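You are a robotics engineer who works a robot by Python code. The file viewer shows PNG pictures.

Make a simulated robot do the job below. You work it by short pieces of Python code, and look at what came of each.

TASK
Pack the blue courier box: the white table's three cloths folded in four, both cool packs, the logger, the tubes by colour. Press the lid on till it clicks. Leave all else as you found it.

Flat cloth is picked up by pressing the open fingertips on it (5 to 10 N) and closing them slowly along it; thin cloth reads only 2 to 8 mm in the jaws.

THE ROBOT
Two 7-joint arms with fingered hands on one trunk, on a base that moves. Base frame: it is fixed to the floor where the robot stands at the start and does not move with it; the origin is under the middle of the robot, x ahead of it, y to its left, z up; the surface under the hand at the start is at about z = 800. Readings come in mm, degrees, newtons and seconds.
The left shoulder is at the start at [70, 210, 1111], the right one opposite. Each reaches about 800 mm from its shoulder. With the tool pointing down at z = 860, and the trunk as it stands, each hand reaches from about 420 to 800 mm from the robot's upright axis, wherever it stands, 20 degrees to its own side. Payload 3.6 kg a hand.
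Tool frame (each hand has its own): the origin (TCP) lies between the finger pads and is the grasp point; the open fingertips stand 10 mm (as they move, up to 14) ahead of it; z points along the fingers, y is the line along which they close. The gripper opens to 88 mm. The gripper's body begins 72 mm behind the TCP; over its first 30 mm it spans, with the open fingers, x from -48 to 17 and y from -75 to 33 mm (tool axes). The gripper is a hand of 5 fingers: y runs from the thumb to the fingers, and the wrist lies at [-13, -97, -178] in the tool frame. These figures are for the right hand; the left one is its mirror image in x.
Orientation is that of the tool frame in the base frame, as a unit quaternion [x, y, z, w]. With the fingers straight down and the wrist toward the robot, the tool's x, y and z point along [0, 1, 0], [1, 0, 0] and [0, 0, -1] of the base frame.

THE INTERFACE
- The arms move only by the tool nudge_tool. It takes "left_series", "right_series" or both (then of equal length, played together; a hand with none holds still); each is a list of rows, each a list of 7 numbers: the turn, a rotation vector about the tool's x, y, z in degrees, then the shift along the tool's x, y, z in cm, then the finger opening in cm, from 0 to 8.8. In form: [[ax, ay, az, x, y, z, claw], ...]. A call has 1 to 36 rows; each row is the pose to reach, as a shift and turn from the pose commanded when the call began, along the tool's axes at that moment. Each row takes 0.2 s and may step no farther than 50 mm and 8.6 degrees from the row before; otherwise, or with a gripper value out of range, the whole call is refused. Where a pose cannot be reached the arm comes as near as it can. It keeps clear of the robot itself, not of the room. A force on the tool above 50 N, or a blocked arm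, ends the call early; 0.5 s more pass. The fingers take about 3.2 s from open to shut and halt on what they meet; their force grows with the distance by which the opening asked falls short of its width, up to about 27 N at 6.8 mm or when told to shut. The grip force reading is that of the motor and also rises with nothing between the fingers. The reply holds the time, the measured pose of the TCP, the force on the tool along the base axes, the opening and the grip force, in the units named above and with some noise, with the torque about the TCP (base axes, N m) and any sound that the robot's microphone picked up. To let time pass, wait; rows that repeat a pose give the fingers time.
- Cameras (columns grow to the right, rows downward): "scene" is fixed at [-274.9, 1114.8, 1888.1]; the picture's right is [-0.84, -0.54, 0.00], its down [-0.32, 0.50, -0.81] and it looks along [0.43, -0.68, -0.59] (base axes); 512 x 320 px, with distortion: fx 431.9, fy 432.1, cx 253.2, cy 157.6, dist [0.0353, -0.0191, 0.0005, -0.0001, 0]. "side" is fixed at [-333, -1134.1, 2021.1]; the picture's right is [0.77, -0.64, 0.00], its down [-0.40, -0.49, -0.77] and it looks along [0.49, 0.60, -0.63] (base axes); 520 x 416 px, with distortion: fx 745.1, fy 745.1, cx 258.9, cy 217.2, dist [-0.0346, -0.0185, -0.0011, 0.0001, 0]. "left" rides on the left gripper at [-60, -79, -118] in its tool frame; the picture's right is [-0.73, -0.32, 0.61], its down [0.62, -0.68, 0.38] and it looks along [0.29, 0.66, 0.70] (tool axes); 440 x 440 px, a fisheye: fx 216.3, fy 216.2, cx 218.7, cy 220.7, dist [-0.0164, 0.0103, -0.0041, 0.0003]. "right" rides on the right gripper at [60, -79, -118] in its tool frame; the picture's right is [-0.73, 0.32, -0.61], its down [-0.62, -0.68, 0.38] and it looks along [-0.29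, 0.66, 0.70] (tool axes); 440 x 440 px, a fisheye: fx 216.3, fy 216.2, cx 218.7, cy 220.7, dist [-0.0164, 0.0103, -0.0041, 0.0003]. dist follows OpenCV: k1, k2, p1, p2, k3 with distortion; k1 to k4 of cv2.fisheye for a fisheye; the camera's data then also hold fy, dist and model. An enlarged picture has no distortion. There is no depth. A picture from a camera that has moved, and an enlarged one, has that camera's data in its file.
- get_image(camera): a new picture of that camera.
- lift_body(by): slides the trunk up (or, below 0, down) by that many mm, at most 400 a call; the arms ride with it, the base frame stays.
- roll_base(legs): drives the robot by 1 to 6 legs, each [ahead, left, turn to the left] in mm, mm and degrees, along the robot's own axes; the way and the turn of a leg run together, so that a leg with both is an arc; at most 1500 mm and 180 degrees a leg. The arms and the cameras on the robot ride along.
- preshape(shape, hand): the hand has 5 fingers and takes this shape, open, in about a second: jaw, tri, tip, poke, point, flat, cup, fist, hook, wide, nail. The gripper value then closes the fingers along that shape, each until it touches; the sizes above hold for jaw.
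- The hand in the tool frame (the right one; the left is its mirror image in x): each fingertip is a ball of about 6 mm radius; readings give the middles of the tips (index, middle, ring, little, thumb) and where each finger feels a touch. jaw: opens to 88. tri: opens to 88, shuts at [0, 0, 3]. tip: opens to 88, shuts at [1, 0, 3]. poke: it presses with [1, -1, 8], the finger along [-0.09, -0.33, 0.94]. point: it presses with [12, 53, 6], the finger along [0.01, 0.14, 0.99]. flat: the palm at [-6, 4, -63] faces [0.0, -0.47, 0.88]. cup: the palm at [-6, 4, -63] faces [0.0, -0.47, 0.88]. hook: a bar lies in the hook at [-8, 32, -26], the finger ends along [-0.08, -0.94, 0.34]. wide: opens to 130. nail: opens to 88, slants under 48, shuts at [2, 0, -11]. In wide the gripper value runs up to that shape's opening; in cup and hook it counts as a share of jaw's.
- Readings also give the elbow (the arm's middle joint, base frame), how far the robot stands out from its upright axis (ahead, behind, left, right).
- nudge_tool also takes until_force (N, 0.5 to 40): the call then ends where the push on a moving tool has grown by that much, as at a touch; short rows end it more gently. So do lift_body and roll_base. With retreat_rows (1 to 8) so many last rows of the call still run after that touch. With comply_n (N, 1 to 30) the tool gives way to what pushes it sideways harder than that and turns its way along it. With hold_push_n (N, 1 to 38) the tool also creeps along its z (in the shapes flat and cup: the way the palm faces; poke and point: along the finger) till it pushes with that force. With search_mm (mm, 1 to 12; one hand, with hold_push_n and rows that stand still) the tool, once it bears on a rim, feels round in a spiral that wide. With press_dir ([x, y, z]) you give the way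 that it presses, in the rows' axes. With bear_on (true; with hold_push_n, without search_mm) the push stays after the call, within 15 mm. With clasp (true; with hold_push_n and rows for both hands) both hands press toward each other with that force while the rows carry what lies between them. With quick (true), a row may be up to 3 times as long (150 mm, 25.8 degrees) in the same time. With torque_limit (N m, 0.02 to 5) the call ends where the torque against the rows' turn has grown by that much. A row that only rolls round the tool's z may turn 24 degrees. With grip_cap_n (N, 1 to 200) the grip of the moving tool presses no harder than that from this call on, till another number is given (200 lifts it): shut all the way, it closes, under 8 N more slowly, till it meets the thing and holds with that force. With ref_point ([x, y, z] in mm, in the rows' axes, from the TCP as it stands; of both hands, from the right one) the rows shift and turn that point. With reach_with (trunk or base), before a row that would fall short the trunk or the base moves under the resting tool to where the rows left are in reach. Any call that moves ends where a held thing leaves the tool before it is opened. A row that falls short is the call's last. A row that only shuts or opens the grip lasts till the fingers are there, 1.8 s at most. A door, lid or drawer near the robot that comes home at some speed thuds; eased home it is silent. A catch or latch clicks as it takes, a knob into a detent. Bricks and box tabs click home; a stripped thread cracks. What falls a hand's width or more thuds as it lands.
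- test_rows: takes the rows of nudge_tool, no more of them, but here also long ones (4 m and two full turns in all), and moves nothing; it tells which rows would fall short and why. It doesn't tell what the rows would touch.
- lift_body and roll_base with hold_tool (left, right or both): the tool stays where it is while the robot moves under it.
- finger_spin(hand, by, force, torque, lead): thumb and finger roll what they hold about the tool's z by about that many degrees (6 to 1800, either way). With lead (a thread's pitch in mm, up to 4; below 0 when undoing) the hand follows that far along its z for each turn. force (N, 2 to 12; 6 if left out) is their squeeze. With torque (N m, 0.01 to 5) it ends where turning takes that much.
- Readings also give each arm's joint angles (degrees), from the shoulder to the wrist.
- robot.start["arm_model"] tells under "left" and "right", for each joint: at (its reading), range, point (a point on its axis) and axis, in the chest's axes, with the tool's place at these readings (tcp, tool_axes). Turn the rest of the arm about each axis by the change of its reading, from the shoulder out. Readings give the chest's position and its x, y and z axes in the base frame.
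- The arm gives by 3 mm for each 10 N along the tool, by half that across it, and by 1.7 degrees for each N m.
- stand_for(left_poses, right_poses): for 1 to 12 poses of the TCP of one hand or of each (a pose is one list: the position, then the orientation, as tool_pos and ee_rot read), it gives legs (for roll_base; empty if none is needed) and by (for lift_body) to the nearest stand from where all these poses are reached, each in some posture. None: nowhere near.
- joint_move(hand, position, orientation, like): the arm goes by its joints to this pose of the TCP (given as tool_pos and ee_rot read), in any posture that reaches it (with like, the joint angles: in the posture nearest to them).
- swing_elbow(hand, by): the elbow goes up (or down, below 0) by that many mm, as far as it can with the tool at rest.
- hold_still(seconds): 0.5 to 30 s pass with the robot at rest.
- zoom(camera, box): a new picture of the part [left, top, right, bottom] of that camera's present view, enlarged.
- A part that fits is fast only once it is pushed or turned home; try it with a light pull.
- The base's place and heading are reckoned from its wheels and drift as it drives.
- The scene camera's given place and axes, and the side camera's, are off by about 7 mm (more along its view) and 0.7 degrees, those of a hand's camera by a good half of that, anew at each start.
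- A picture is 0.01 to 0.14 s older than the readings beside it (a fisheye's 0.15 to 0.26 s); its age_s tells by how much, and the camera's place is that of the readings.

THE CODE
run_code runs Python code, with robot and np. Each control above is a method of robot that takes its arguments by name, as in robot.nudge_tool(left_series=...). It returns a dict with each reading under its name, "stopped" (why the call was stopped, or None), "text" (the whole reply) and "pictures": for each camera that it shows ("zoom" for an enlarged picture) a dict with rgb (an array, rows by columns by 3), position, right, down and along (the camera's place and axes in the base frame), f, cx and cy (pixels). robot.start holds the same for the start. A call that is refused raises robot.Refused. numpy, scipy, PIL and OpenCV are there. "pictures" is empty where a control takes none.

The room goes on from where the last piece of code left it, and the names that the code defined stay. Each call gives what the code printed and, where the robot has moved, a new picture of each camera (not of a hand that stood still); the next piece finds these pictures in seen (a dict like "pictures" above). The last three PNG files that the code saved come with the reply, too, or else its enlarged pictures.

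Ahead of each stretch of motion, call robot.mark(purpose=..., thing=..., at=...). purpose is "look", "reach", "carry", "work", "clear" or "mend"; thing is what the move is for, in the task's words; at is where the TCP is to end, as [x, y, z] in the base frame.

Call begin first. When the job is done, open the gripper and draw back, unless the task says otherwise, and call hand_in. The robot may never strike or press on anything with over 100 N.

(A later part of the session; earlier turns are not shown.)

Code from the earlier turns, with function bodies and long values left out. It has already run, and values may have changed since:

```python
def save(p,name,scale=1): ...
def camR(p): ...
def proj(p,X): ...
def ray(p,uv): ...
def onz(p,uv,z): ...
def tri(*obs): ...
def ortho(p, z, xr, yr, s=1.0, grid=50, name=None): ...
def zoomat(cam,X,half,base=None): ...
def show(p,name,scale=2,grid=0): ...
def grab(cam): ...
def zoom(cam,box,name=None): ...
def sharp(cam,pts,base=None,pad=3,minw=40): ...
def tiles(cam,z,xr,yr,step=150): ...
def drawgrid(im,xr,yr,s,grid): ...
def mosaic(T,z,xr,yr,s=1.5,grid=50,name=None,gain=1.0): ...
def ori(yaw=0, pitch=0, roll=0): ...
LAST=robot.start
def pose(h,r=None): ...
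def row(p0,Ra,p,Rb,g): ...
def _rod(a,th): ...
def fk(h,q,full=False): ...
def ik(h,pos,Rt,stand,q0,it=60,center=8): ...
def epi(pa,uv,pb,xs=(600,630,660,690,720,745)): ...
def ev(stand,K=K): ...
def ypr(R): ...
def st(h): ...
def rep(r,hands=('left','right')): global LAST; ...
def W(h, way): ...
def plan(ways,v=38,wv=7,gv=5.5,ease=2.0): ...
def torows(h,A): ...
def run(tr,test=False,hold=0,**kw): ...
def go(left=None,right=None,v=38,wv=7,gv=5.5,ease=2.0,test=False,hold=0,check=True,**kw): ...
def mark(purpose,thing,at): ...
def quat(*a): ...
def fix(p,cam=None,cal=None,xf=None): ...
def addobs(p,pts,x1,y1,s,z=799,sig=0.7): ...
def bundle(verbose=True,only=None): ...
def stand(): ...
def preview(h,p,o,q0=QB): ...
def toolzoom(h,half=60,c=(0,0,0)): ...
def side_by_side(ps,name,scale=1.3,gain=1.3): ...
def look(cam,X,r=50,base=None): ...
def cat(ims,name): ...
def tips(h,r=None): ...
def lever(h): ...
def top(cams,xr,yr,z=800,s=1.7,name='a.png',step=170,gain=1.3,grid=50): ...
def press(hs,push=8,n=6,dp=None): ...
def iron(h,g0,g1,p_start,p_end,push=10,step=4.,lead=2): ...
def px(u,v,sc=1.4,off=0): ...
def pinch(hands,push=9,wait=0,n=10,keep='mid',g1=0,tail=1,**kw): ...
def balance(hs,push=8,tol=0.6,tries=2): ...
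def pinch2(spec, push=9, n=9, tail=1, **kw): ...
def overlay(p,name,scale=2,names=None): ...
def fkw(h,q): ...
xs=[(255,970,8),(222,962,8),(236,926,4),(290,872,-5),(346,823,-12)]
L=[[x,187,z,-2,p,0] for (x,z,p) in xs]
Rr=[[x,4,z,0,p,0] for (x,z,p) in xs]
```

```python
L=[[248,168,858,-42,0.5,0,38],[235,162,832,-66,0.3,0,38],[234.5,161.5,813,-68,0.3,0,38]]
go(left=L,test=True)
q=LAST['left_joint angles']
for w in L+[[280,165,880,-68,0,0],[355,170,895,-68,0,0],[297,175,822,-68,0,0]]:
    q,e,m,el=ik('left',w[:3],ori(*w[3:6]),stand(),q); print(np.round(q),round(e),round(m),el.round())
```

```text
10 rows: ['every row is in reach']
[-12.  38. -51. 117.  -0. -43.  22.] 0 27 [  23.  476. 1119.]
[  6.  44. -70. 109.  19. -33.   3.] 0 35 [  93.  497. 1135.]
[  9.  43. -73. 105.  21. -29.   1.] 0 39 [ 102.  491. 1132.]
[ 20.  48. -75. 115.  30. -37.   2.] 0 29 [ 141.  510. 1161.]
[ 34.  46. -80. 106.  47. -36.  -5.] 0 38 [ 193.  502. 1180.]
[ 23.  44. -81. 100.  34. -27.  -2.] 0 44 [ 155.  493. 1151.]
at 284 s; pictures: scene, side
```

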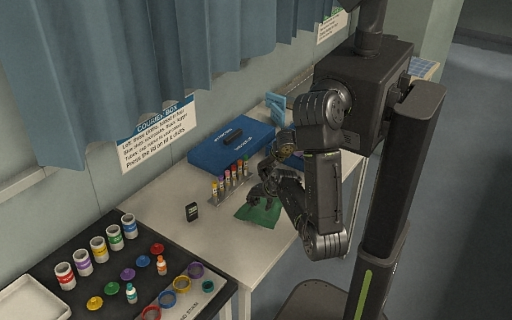

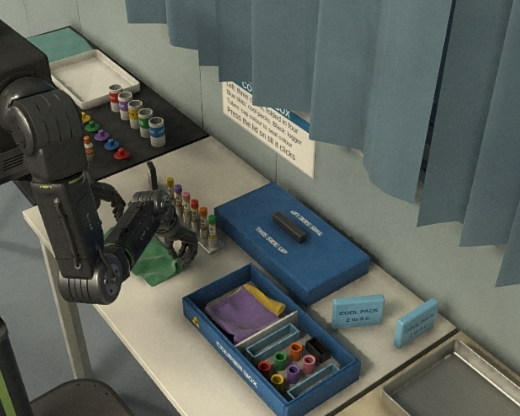

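```python
mark('mend','green cloth',[234.5,161.5,810])
go(left=L,v=26)
press(['left'],push=8,n=6)
side_by_side([look('scene',[240,165,810],70),look('left',[235,160,805],60)],'b.png',scale=1.5,gain=1.6)
```

```text
t 287.1 stopped: None base [-12.9, 93.2, -0.4] chest 1371.2
  left [234.2 161.2 812.7] ypr [-67.7   0.4   0.2] F [-0.4, 0.2, 0.2] w 36.7 gf 0.2 q [4, 41, -67, 104, 24, -31, -6]
  > left joints allow a turn about the tool's z of: [130.0, -80.0]
  > stops so far: 1, the hardest at 66 N
t 288.6 stopped: None base [-12.9, 93.2, -0.4] chest 1371.2
  left [233.7 161.3 809.3] ypr [-67.7   0.2   0.2] F [-1.8, 0.8, 7.7] w 38.6 gf 0.0 q [4, 41, -67, 103, 24, -30, -7]
  > left_mean force: [-1.02, 0.85, 6.04]
  > right_mean force: [-0.31, 0.1, -0.33]
  > left joints allow a turn about the tool's z of: [130.0, -70.0]
  > stops so far: 1, the hardest at 66 N
left lever 1.0 tips [[238.3, 136.8, 805.9], [252.3, 141.2, 806.2], [264.3, 147.2, 807.9], [224.7, 185.3, 807.1]]
at 289 s; pictures: scene, left, side, b.png
```

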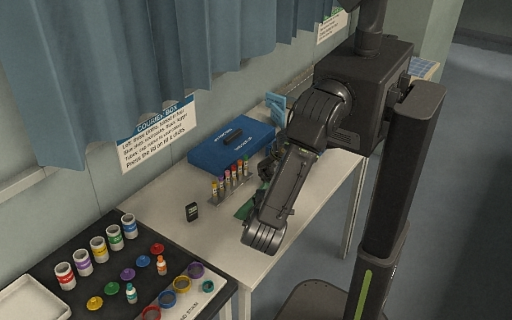

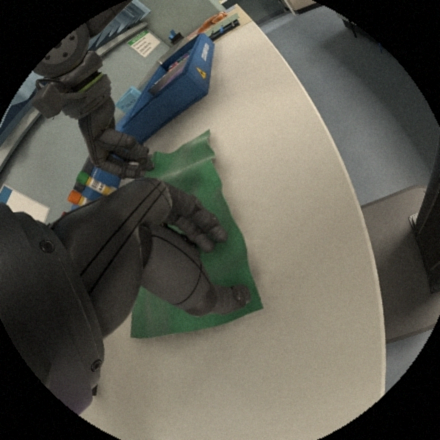

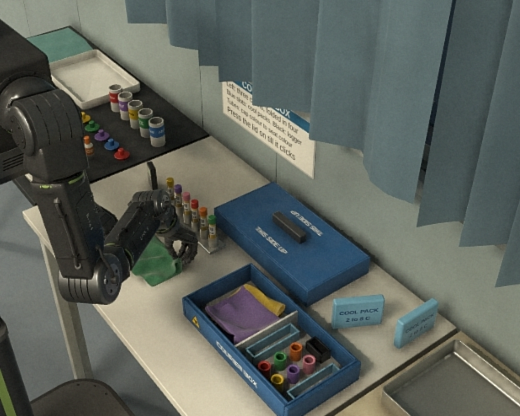

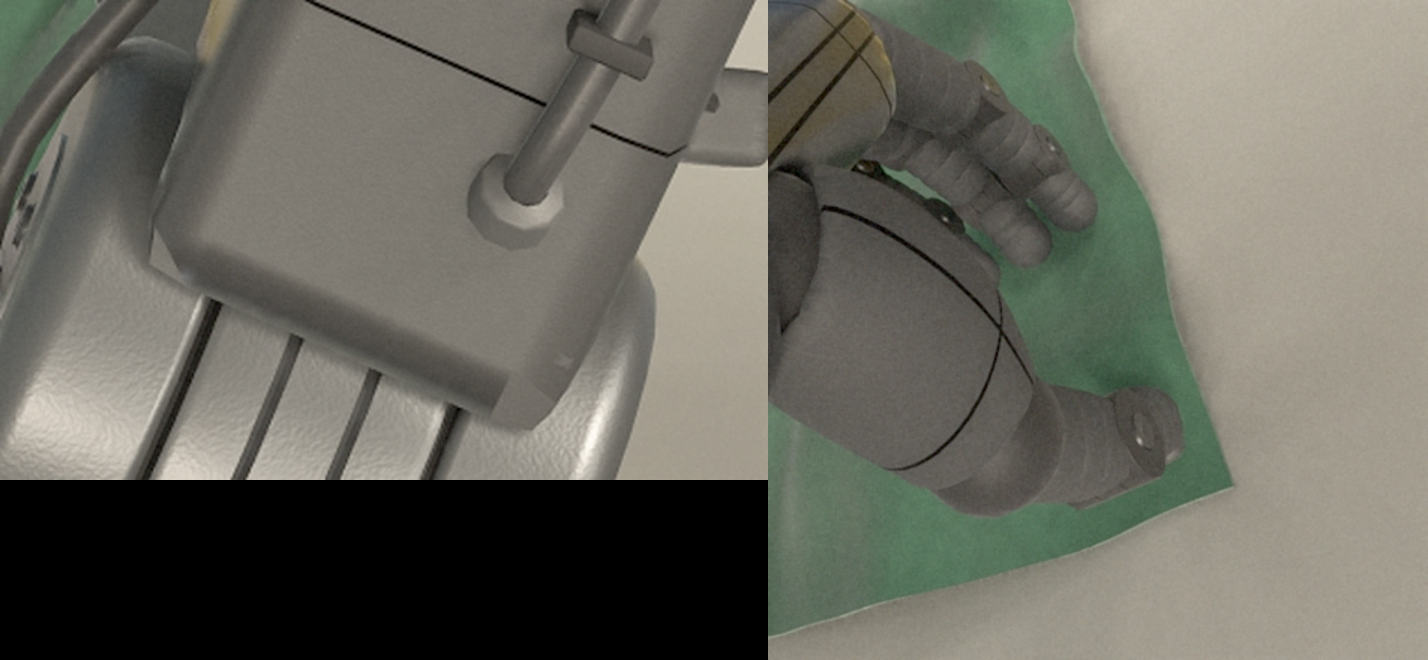

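```python
pinch2({'left':(0.1,0.2,1.6)},push=9,n=8,tail=2,grip_cap_n=14)
side_by_side([look('right',[238,160,812],50),look('left',[235,160,805],50)],'b.png',scale=1.5,gain=1.6)
```

```text
t 291.5 stopped: None base [-12.9, 93.2, -0.4] chest 1371.3
  left [234.5 157.2 808.7] ypr [-68.    2.1   0.2] F [-2.0, 1.9, 10.7] w 7.4 gf 14.0 q [4, 41, -68, 102, 25, -28, -8]
  > left_mean force: [-1.79, 1.93, 10.43]
  > right_mean force: [-0.39, 0.12, -0.34]
  > left joints allow a turn about the tool's z of: [130.0, -70.0]
  > stops so far: 1, the hardest at 66 N
left [[-5.6, 10.3, 3.2], [9.5, 7.0, 1.8], [22.4, 4.6, -0.1], [35.7, 5.5, -10.1], [0.3, -3.1, -0.2]]
at 292 s; pictures: scene, left, side, b.png
```

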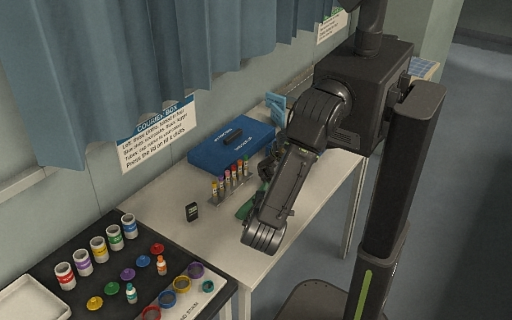

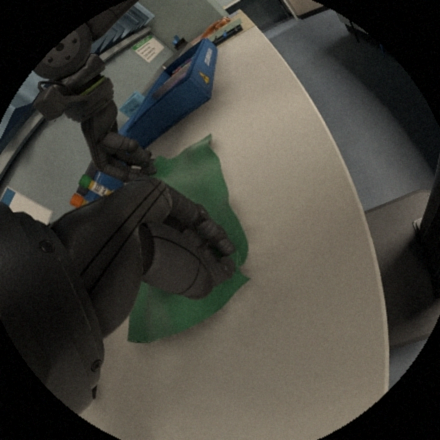

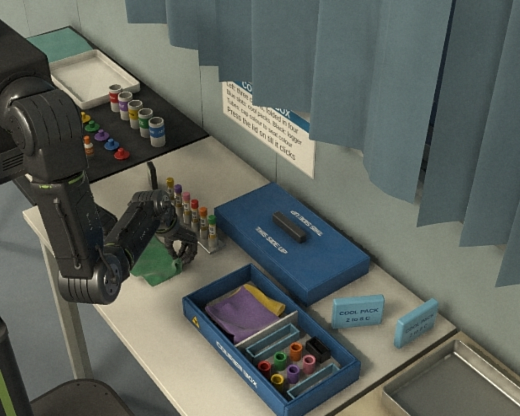

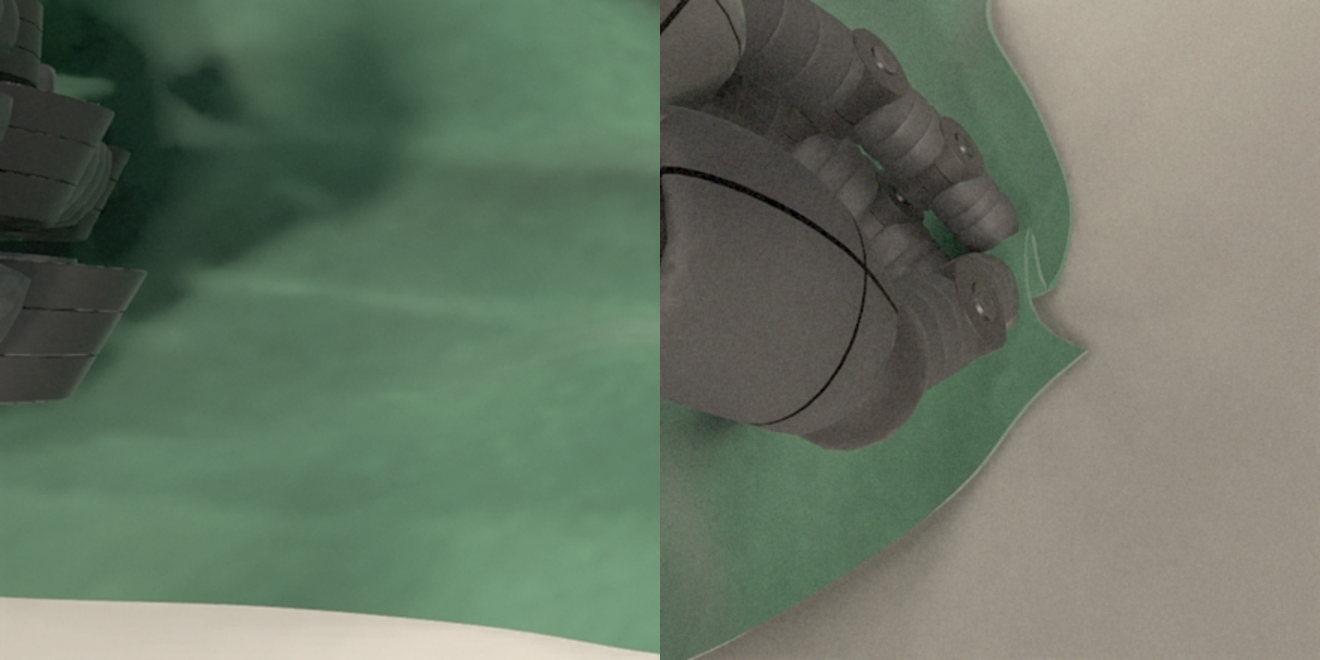

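```python
mark('mend','green cloth',[368,176,902])
go(left=[[242,160,830,-68,2,0],[275,168,875,-68,2,0],[322,174,900,-68,2,0],[368,176,902,-68,2,0]],v=18)
T=top(['left','right','scene'],(190,440),(0,260),z=802,s=2.4,name='a.png',step=110,gain=1.6,grid=20)
side_by_side([look('scene',[330,190,840],110),look('side',[320,130,830],130)],'b.png',scale=1.6,gain=1.6)
```

```text
t 294.4 stopped: None base [-12.9, 93.2, -0.4] chest 1371.2
  left [368.6 176.2 898.4] ypr [-68.    1.8  -0.1] F [-1.1, 0.1, 0.2] w 4.0 gf 14.8 q [26, 44, -67, 104, 53, -39, -18]
  > left joints allow a turn about the tool's z of: [190.0, -110.0]
  > stops so far: 1, the hardest at 66 N
at 294 s; pictures: scene, left, side, a.png, b.png
```

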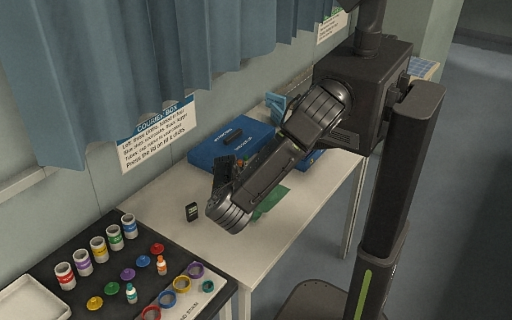

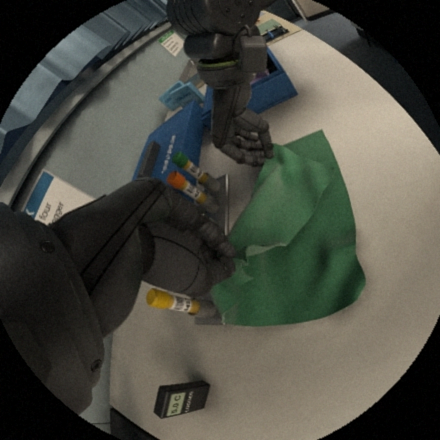

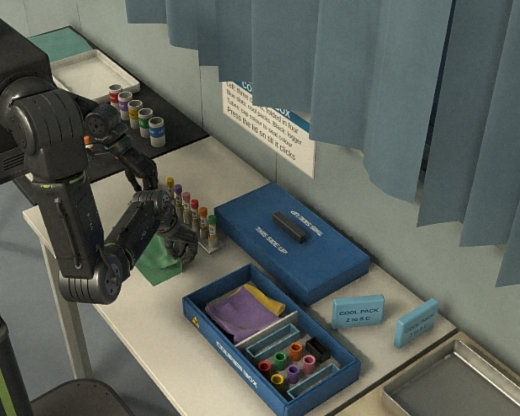

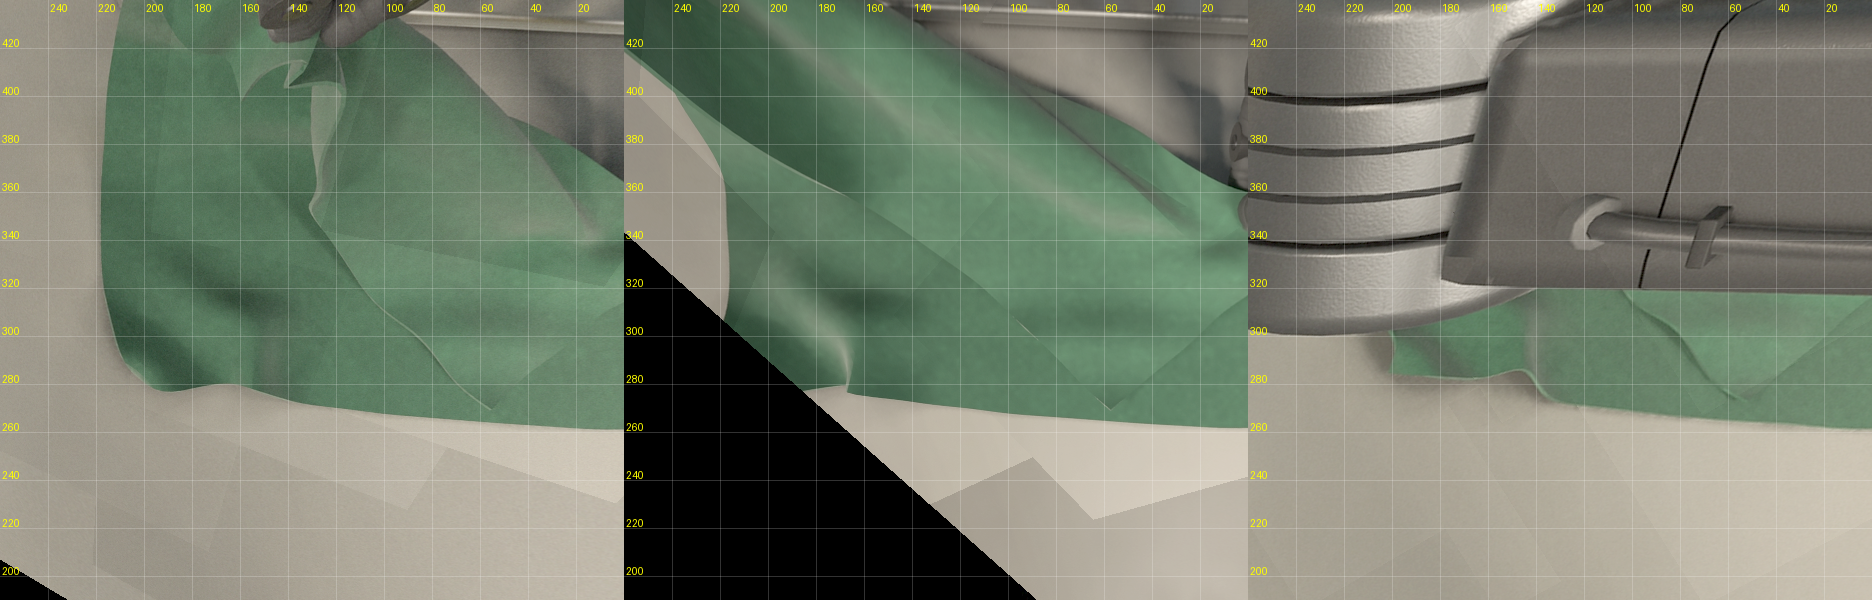

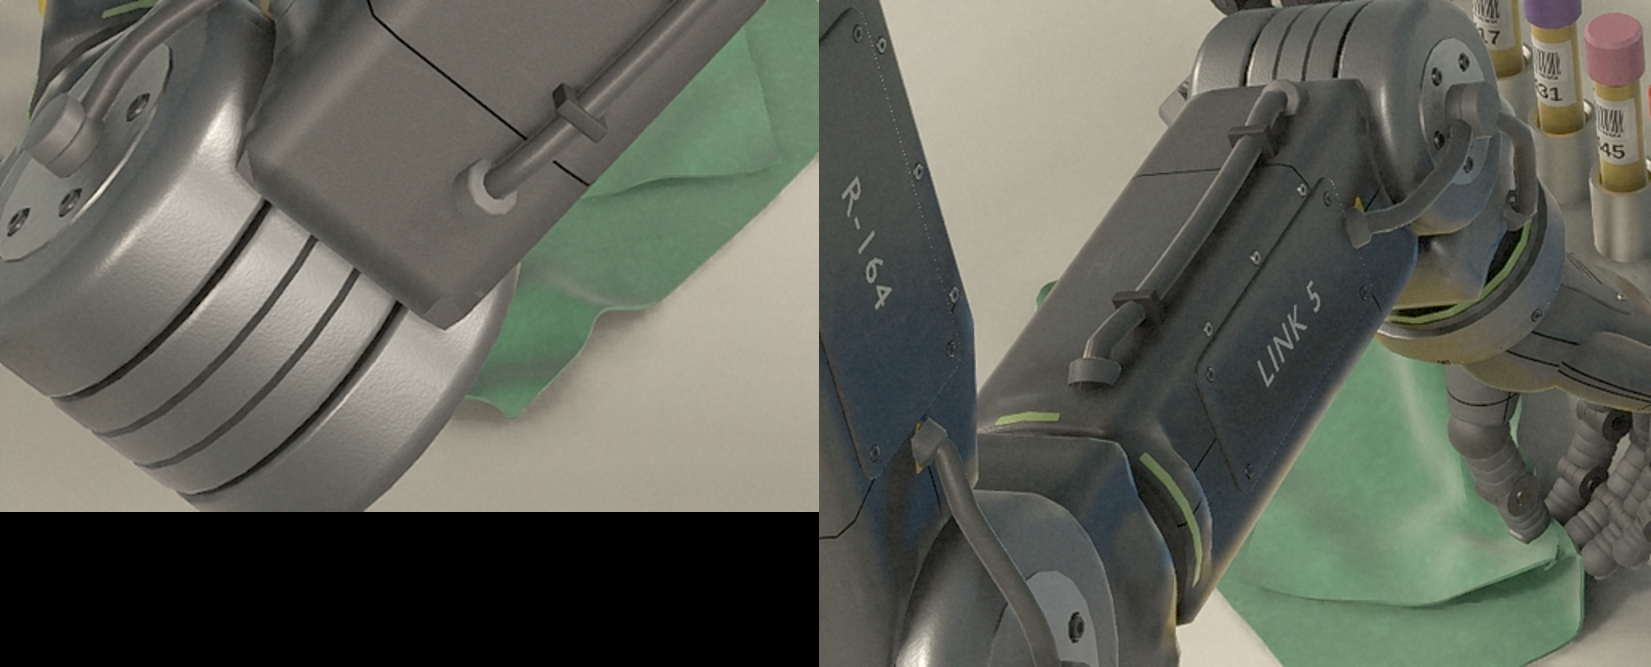

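```python
mark('mend','green cloth',[296,160,835])
go(left=[[335,170,885,-68,2,0],[308,162,858,-68,2,0],[296,158,836,-68,2,0]],v=16)
T=top(['left','right','side'],(200,440),(-60,260),z=803,s=1.95,name='a.png',step=110,gain=1.6,grid=20)
side_by_side([look('left',[320,60,815],110),look('right',[320,100,815],110)],'b.png',scale=1.6,gain=1.6)
```

```text
t 296.7 stopped: None base [-12.9, 93.2, -0.4] chest 1371.2
  left [295.8 158.1 836.2] ypr [-68.    1.8  -0.1] F [-0.1, 0.1, 0.2] w 3.8 gf 13.8 q [14, 41, -68, 102, 38, -32, -12]
  > left joints allow a turn about the tool's z of: [160.0, -90.0]
  > stops so far: 1, the hardest at 66 N
at 297 s; pictures: scene, left, side, a.png, b.png
```

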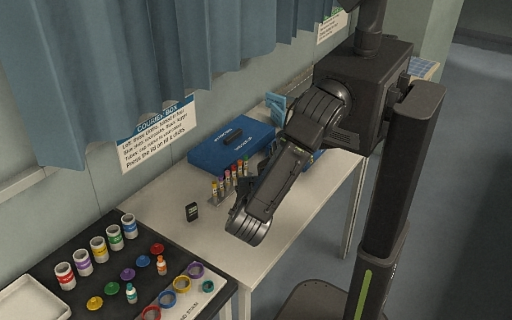

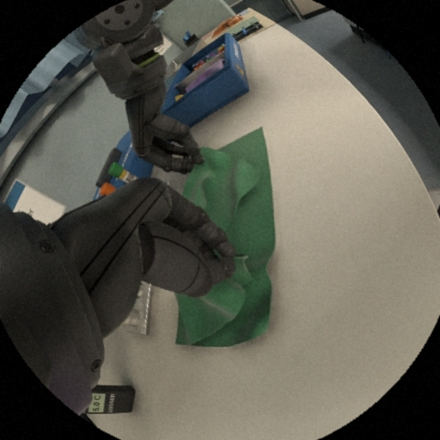

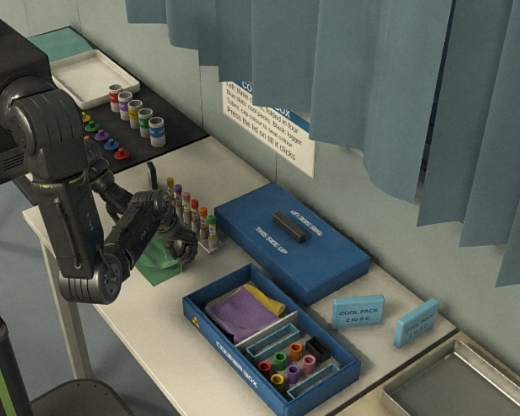

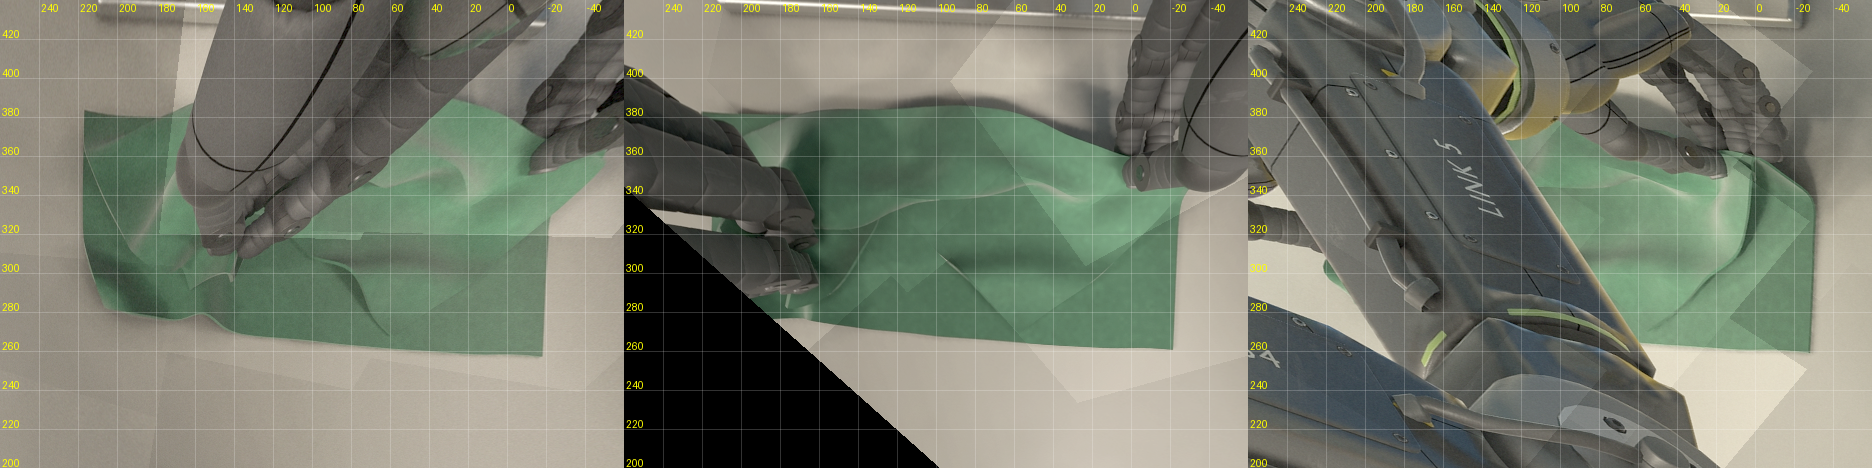

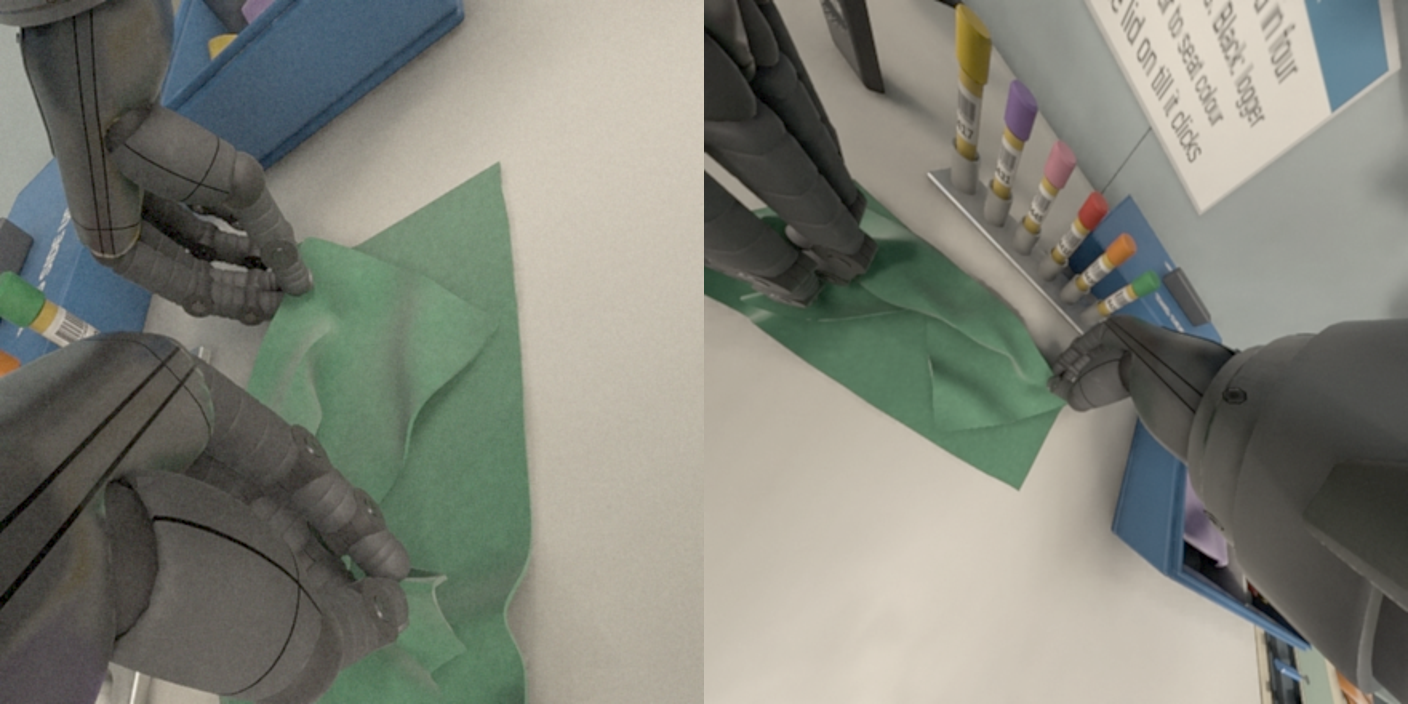

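```python
mark('mend','green cloth',[298,184,830])
go(left=[[330,166,872,-68,2,0],[372,173,885,-68,2,0],[388,174,870,-68,2,0]],v=18,until_force=6)
T=top(['left','right'],(220,460),(40,260),z=803,s=2.6,name='a.png',step=110,gain=1.6,grid=20)
side_by_side([look('scene',[390,190,830],90),look('side',[390,150,830],90)],'b.png',scale=1.6,gain=1.6)
```

```text
t 301.9 stopped: None base [-12.9, 93.2, -0.4] chest 1371.2
  left [388.5 174.1 870.1] ypr [-68.    1.8  -0.1] F [-0.6, 0.6, 0.3] w 3.8 gf 14.3 q [28, 40, -69, 95, 58, -36, -24]
  > left joints allow a turn about the tool's z of: [180.0, -110.0]
  > stops so far: 1, the hardest at 66 N
at 302 s; pictures: scene, left, side, a.png, b.png
```

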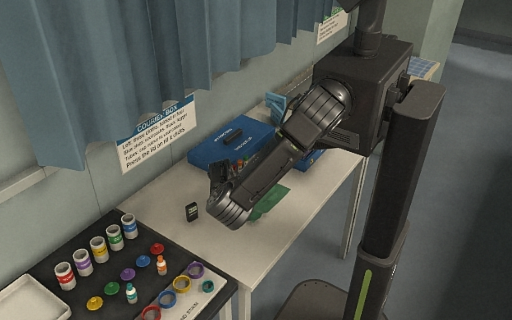

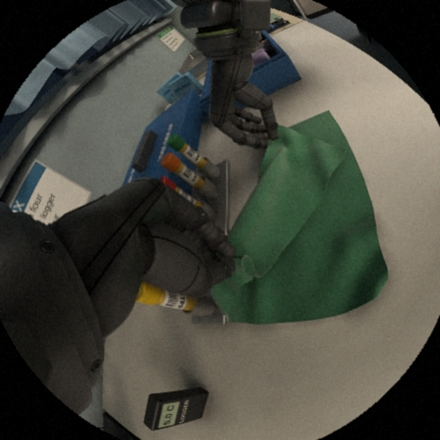

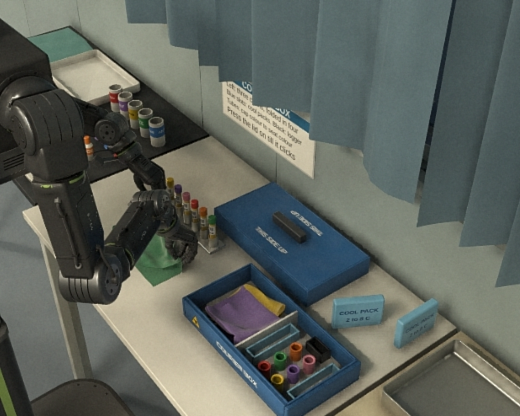

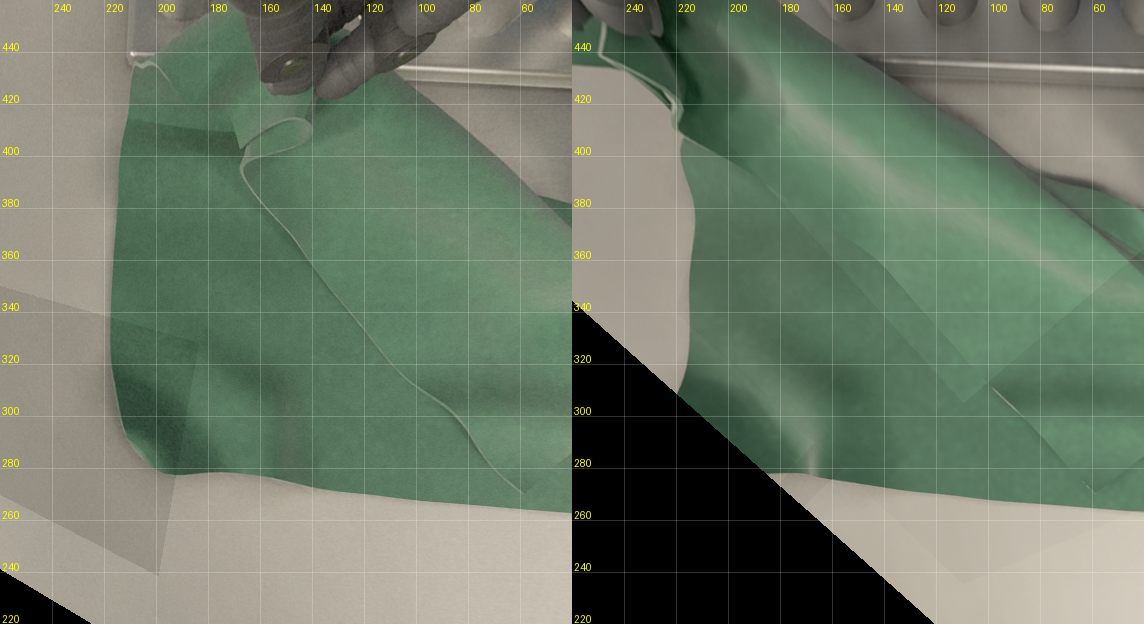

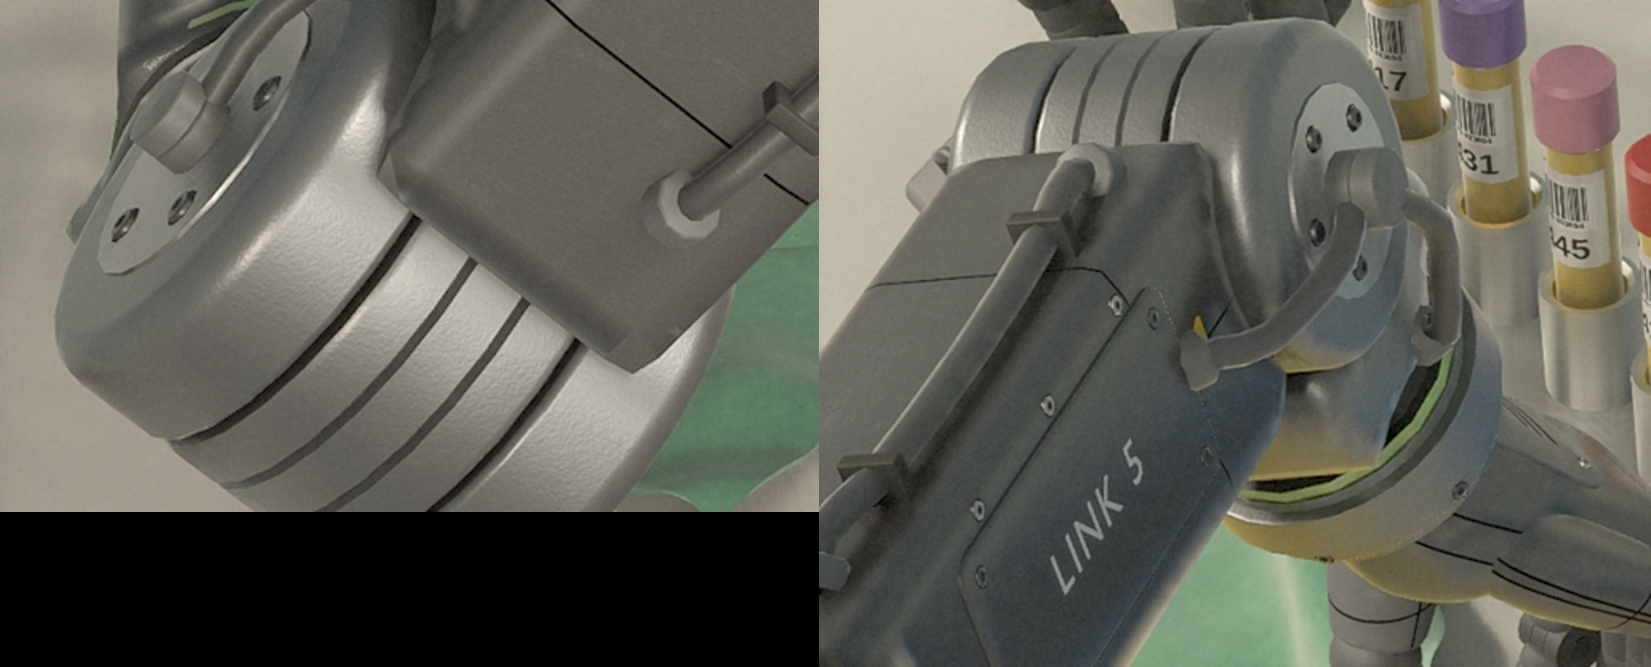

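```python
go(left=[[350,180,868,-68,2,0],[314,186,848,-68,2,0],[297,188,824,-68,2,0]],v=16)
T=top(['left','right'],(220,460),(40,260),z=803,s=2.6,name='a.png',step=110,gain=1.6,grid=20)
side_by_side([look('scene',[350,190,815],90),look('left',[350,190,815],90)],'b.png',scale=1.6,gain=1.6)
```

```text
t 304.4 stopped: None base [-12.9, 93.2, -0.4] chest 1371.2
  left [297.3 188.3 823.4] ypr [-68.    2.5  -0. ] F [-0.2, 0.4, 0.6] w 3.8 gf 13.9 q [14, 44, -69, 100, 44, -27, -19]
  > left joints allow a turn about the tool's z of: [180.0, -80.0]
  > stops so far: 1, the hardest at 66 N
at 304 s; pictures: scene, left, side, a.png, b.png
```

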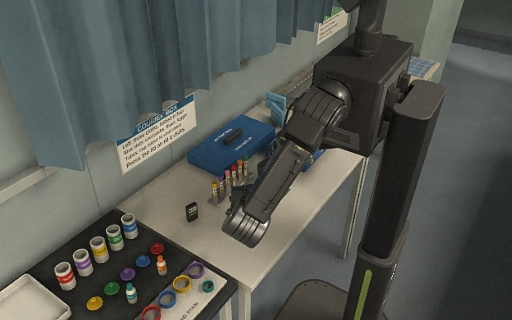

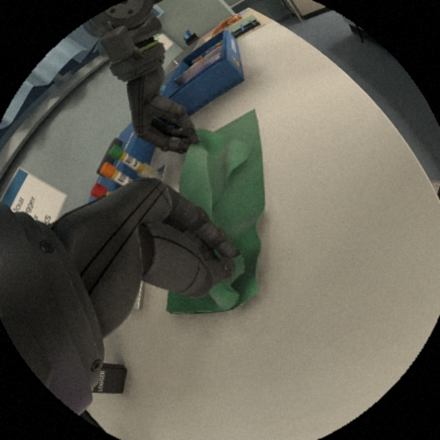

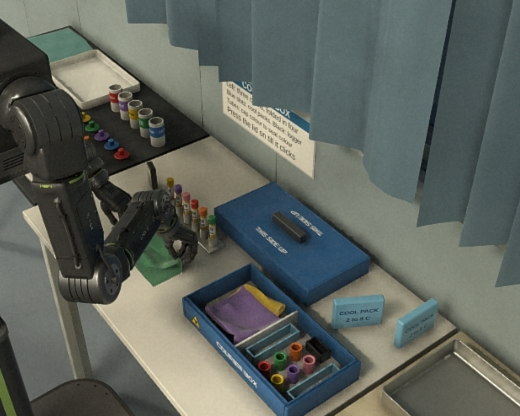

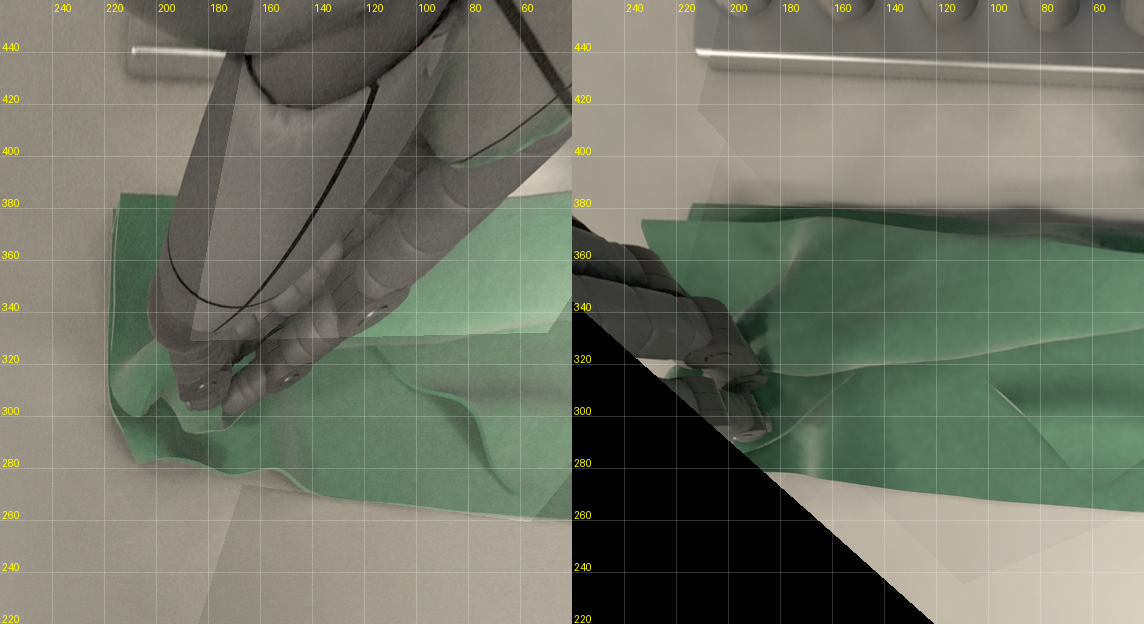

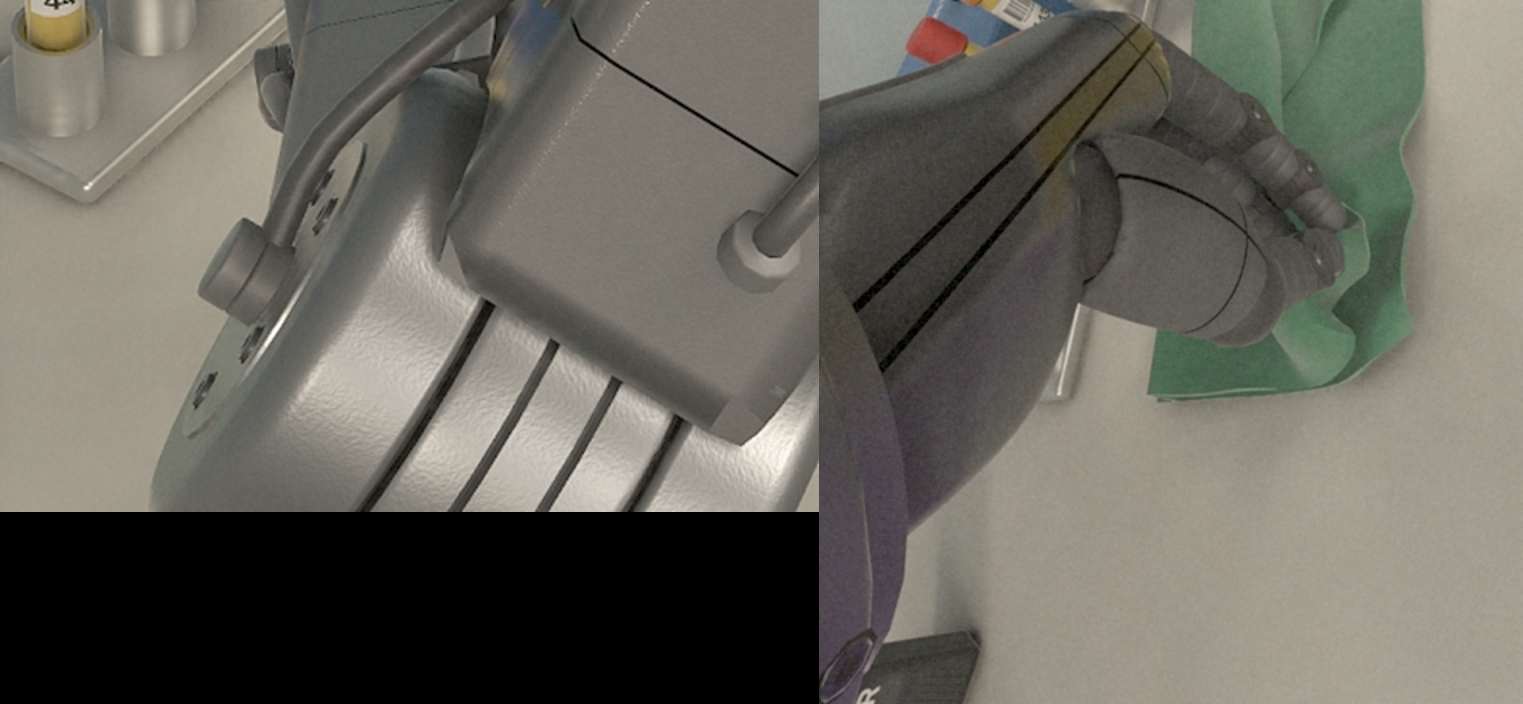

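```python
mark('mend','green cloth',[371,184,811])
L=[[297,188,824,-68,2,0,14],[298,188,846,-62,1,0,28],[335,186,862,-30,1,0,32],[369,184,845,-3,0.8,0,32],[371,184,826,-1,0.8,0,32]]
go(left=L,v=26)
T=top(['left','right'],(220,460),(40,260),z=803,s=2.6,name='a.png',step=110,gain=1.6,grid=20)
side_by_side([look('scene',[350,190,815],90),look('left',[350,190,815],90)],'b.png',scale=1.6,gain=1.6)
```

```text
t 308.5 stopped: None base [-12.9, 93.2, -0.4] chest 1371.9
  left [370.3 183.4 826. ] ypr [-1.1  1.   0.3] F [-0.7, 0.4, 0.8] w 31.4 gf 0.1 q [-9, 12, -32, 97, -20, -52, 42]
  > left joints allow a turn about the tool's z of: [240.0, -40.0]
  > stops so far: 1, the hardest at 66 N
at 308 s; pictures: scene, left, side, a.png, b.png
```

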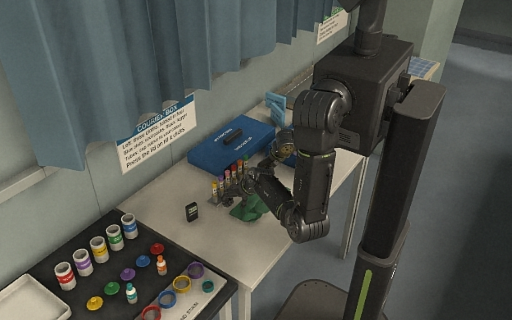

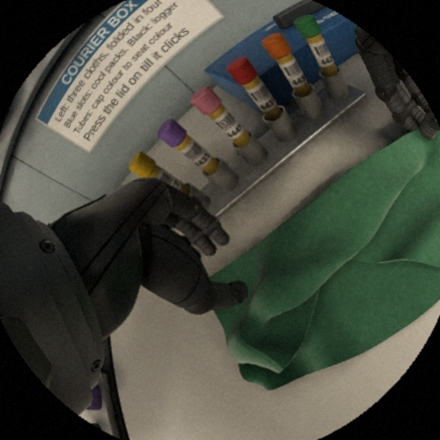

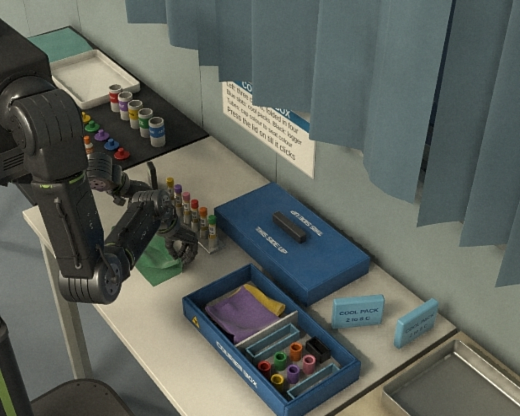

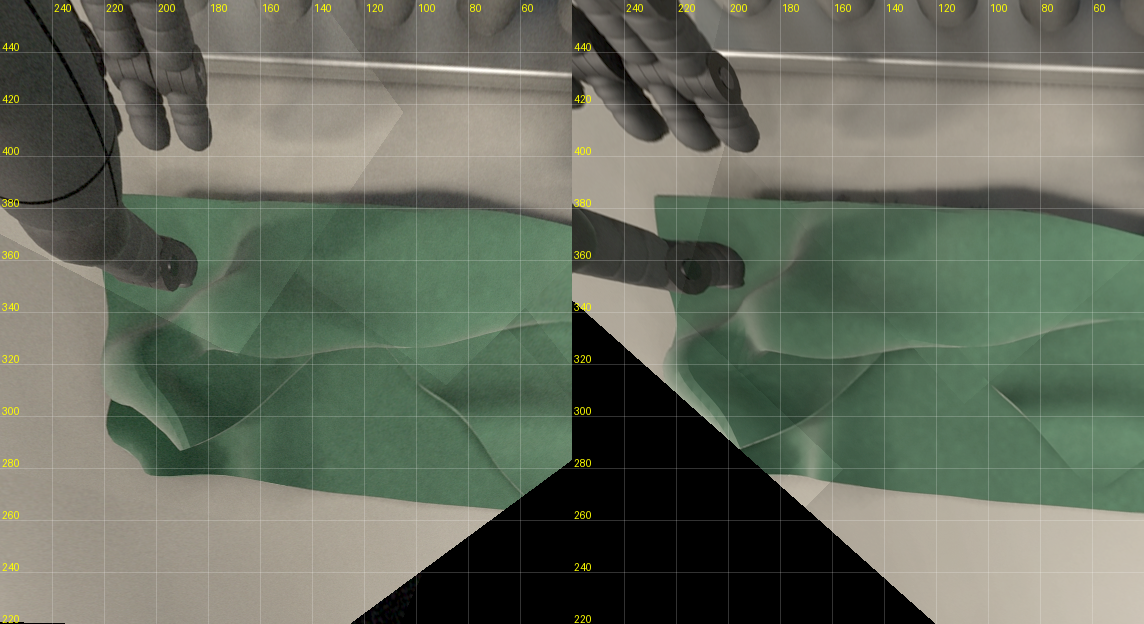

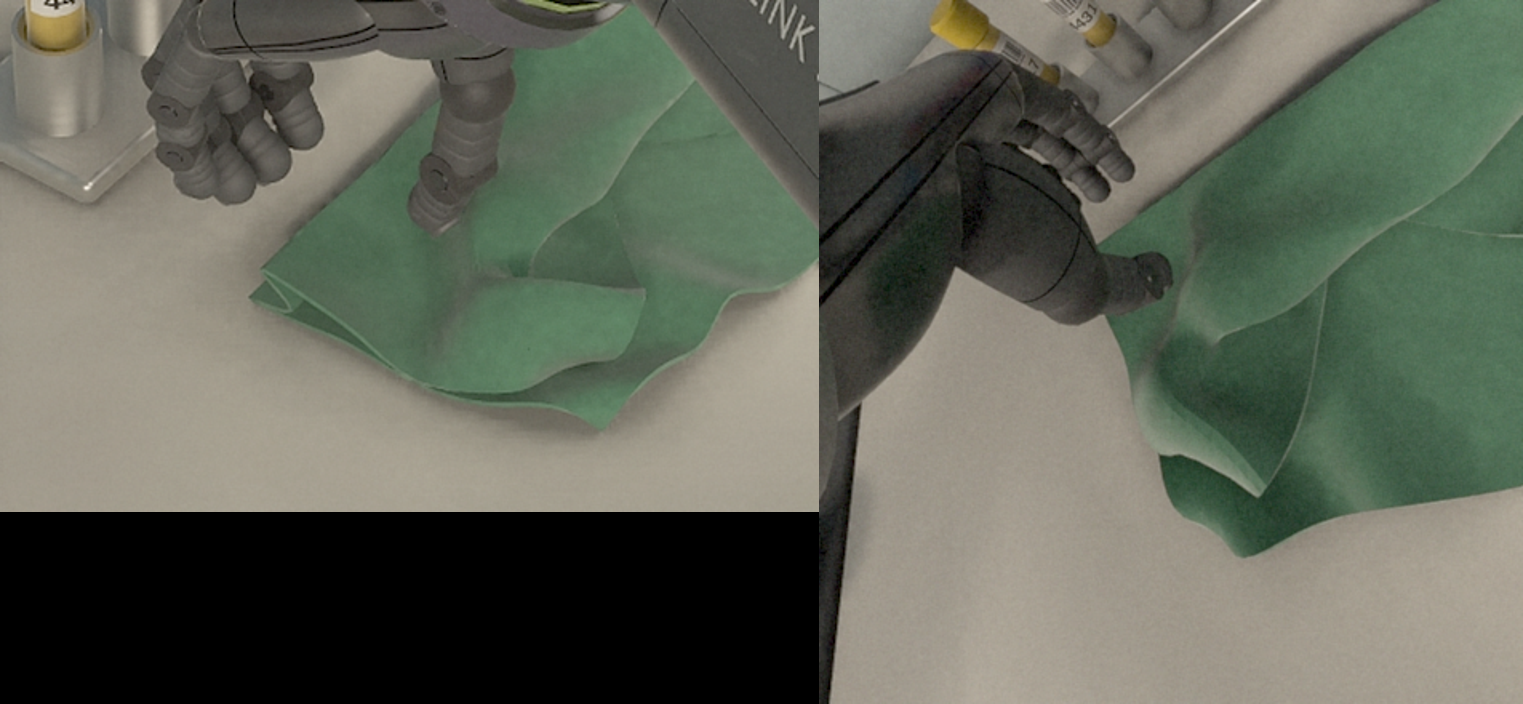

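```python
go(left=[[371,184,814,-1,0.3,0,32]],v=20,ease=1)
press(['left'],push=7,n=5)
pinch2({'left':(-0.3,0.0,0.8)},push=8,n=7,tail=2,grip_cap_n=14)
side_by_side([look('scene',[362,190,812],50),look('right',[362,184,812],45)],'b.png',scale=1.4,gain=1.6)
```

```text
t 309.3 stopped: None base [-12.9, 93.2, -0.4] chest 1371.9
  left [371.6 184.  814.2] ypr [-1.2  0.4  0.1] F [-0.3, 0.9, 0.6] w 31.4 gf 0.1 q [-8, 12, -32, 94, -20, -50, 43]
  > left joints allow a turn about the tool's z of: [240.0, -40.0]
  > stops so far: 1, the hardest at 66 N
t 310.7 stopped: None base [-12.9, 93.2, -0.4] chest 1372.0
  left [372.  183.5 809.4] ypr [-1.1  0.3  0. ] F [-1.0, 0.6, 8.6] w 31.9 gf 0.1 q [-8, 11, -32, 92, -20, -49, 43]
  > left_mean force: [-0.65, 0.58, 4.45]
  > right_mean force: [-0.43, 0.01, -0.29]
  > left joints allow a turn about the tool's z of: [230.0, -30.0]
  > stops so far: 1, the hardest at 66 N
left lever -17.4 tips [[393.4, 177.8, 806.9], [394.7, 191.8, 805.0], [395.3, 205.9, 808.6], [349.3, 183.9, 807.4]]
t 313.4 stopped: None base [-12.9, 93.2, -0.4] chest 1372.0
  left [363.4 183.4 808.2] ypr [-1.1  1.5 -0.3] F [1.2, 0.5, 10.0] w 7.6 gf 14.3 q [-10, 11, -32, 93, -22, -48, 44]
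  > left_mean force: [1.35, 0.33, 8.86]
  > left_touch: [[-7.9, 11.2, 9.3], -, -, -, -]
  > right_mean force: [-0.41, 0.09, -0.31]
  > left joints allow a turn about the tool's z of: [70.0, -30.0]
  > stops so far: 1, the hardest at 66 N
left [[-5.6, 9.8, 3.0], [8.6, 7.9, 3.5], [23.2, 5.9, 0.8], [36.2, 7.1, -10.2], [-2.2, -1.1, -0.9]]
at 313 s; pictures: scene, left, side, b.png
```

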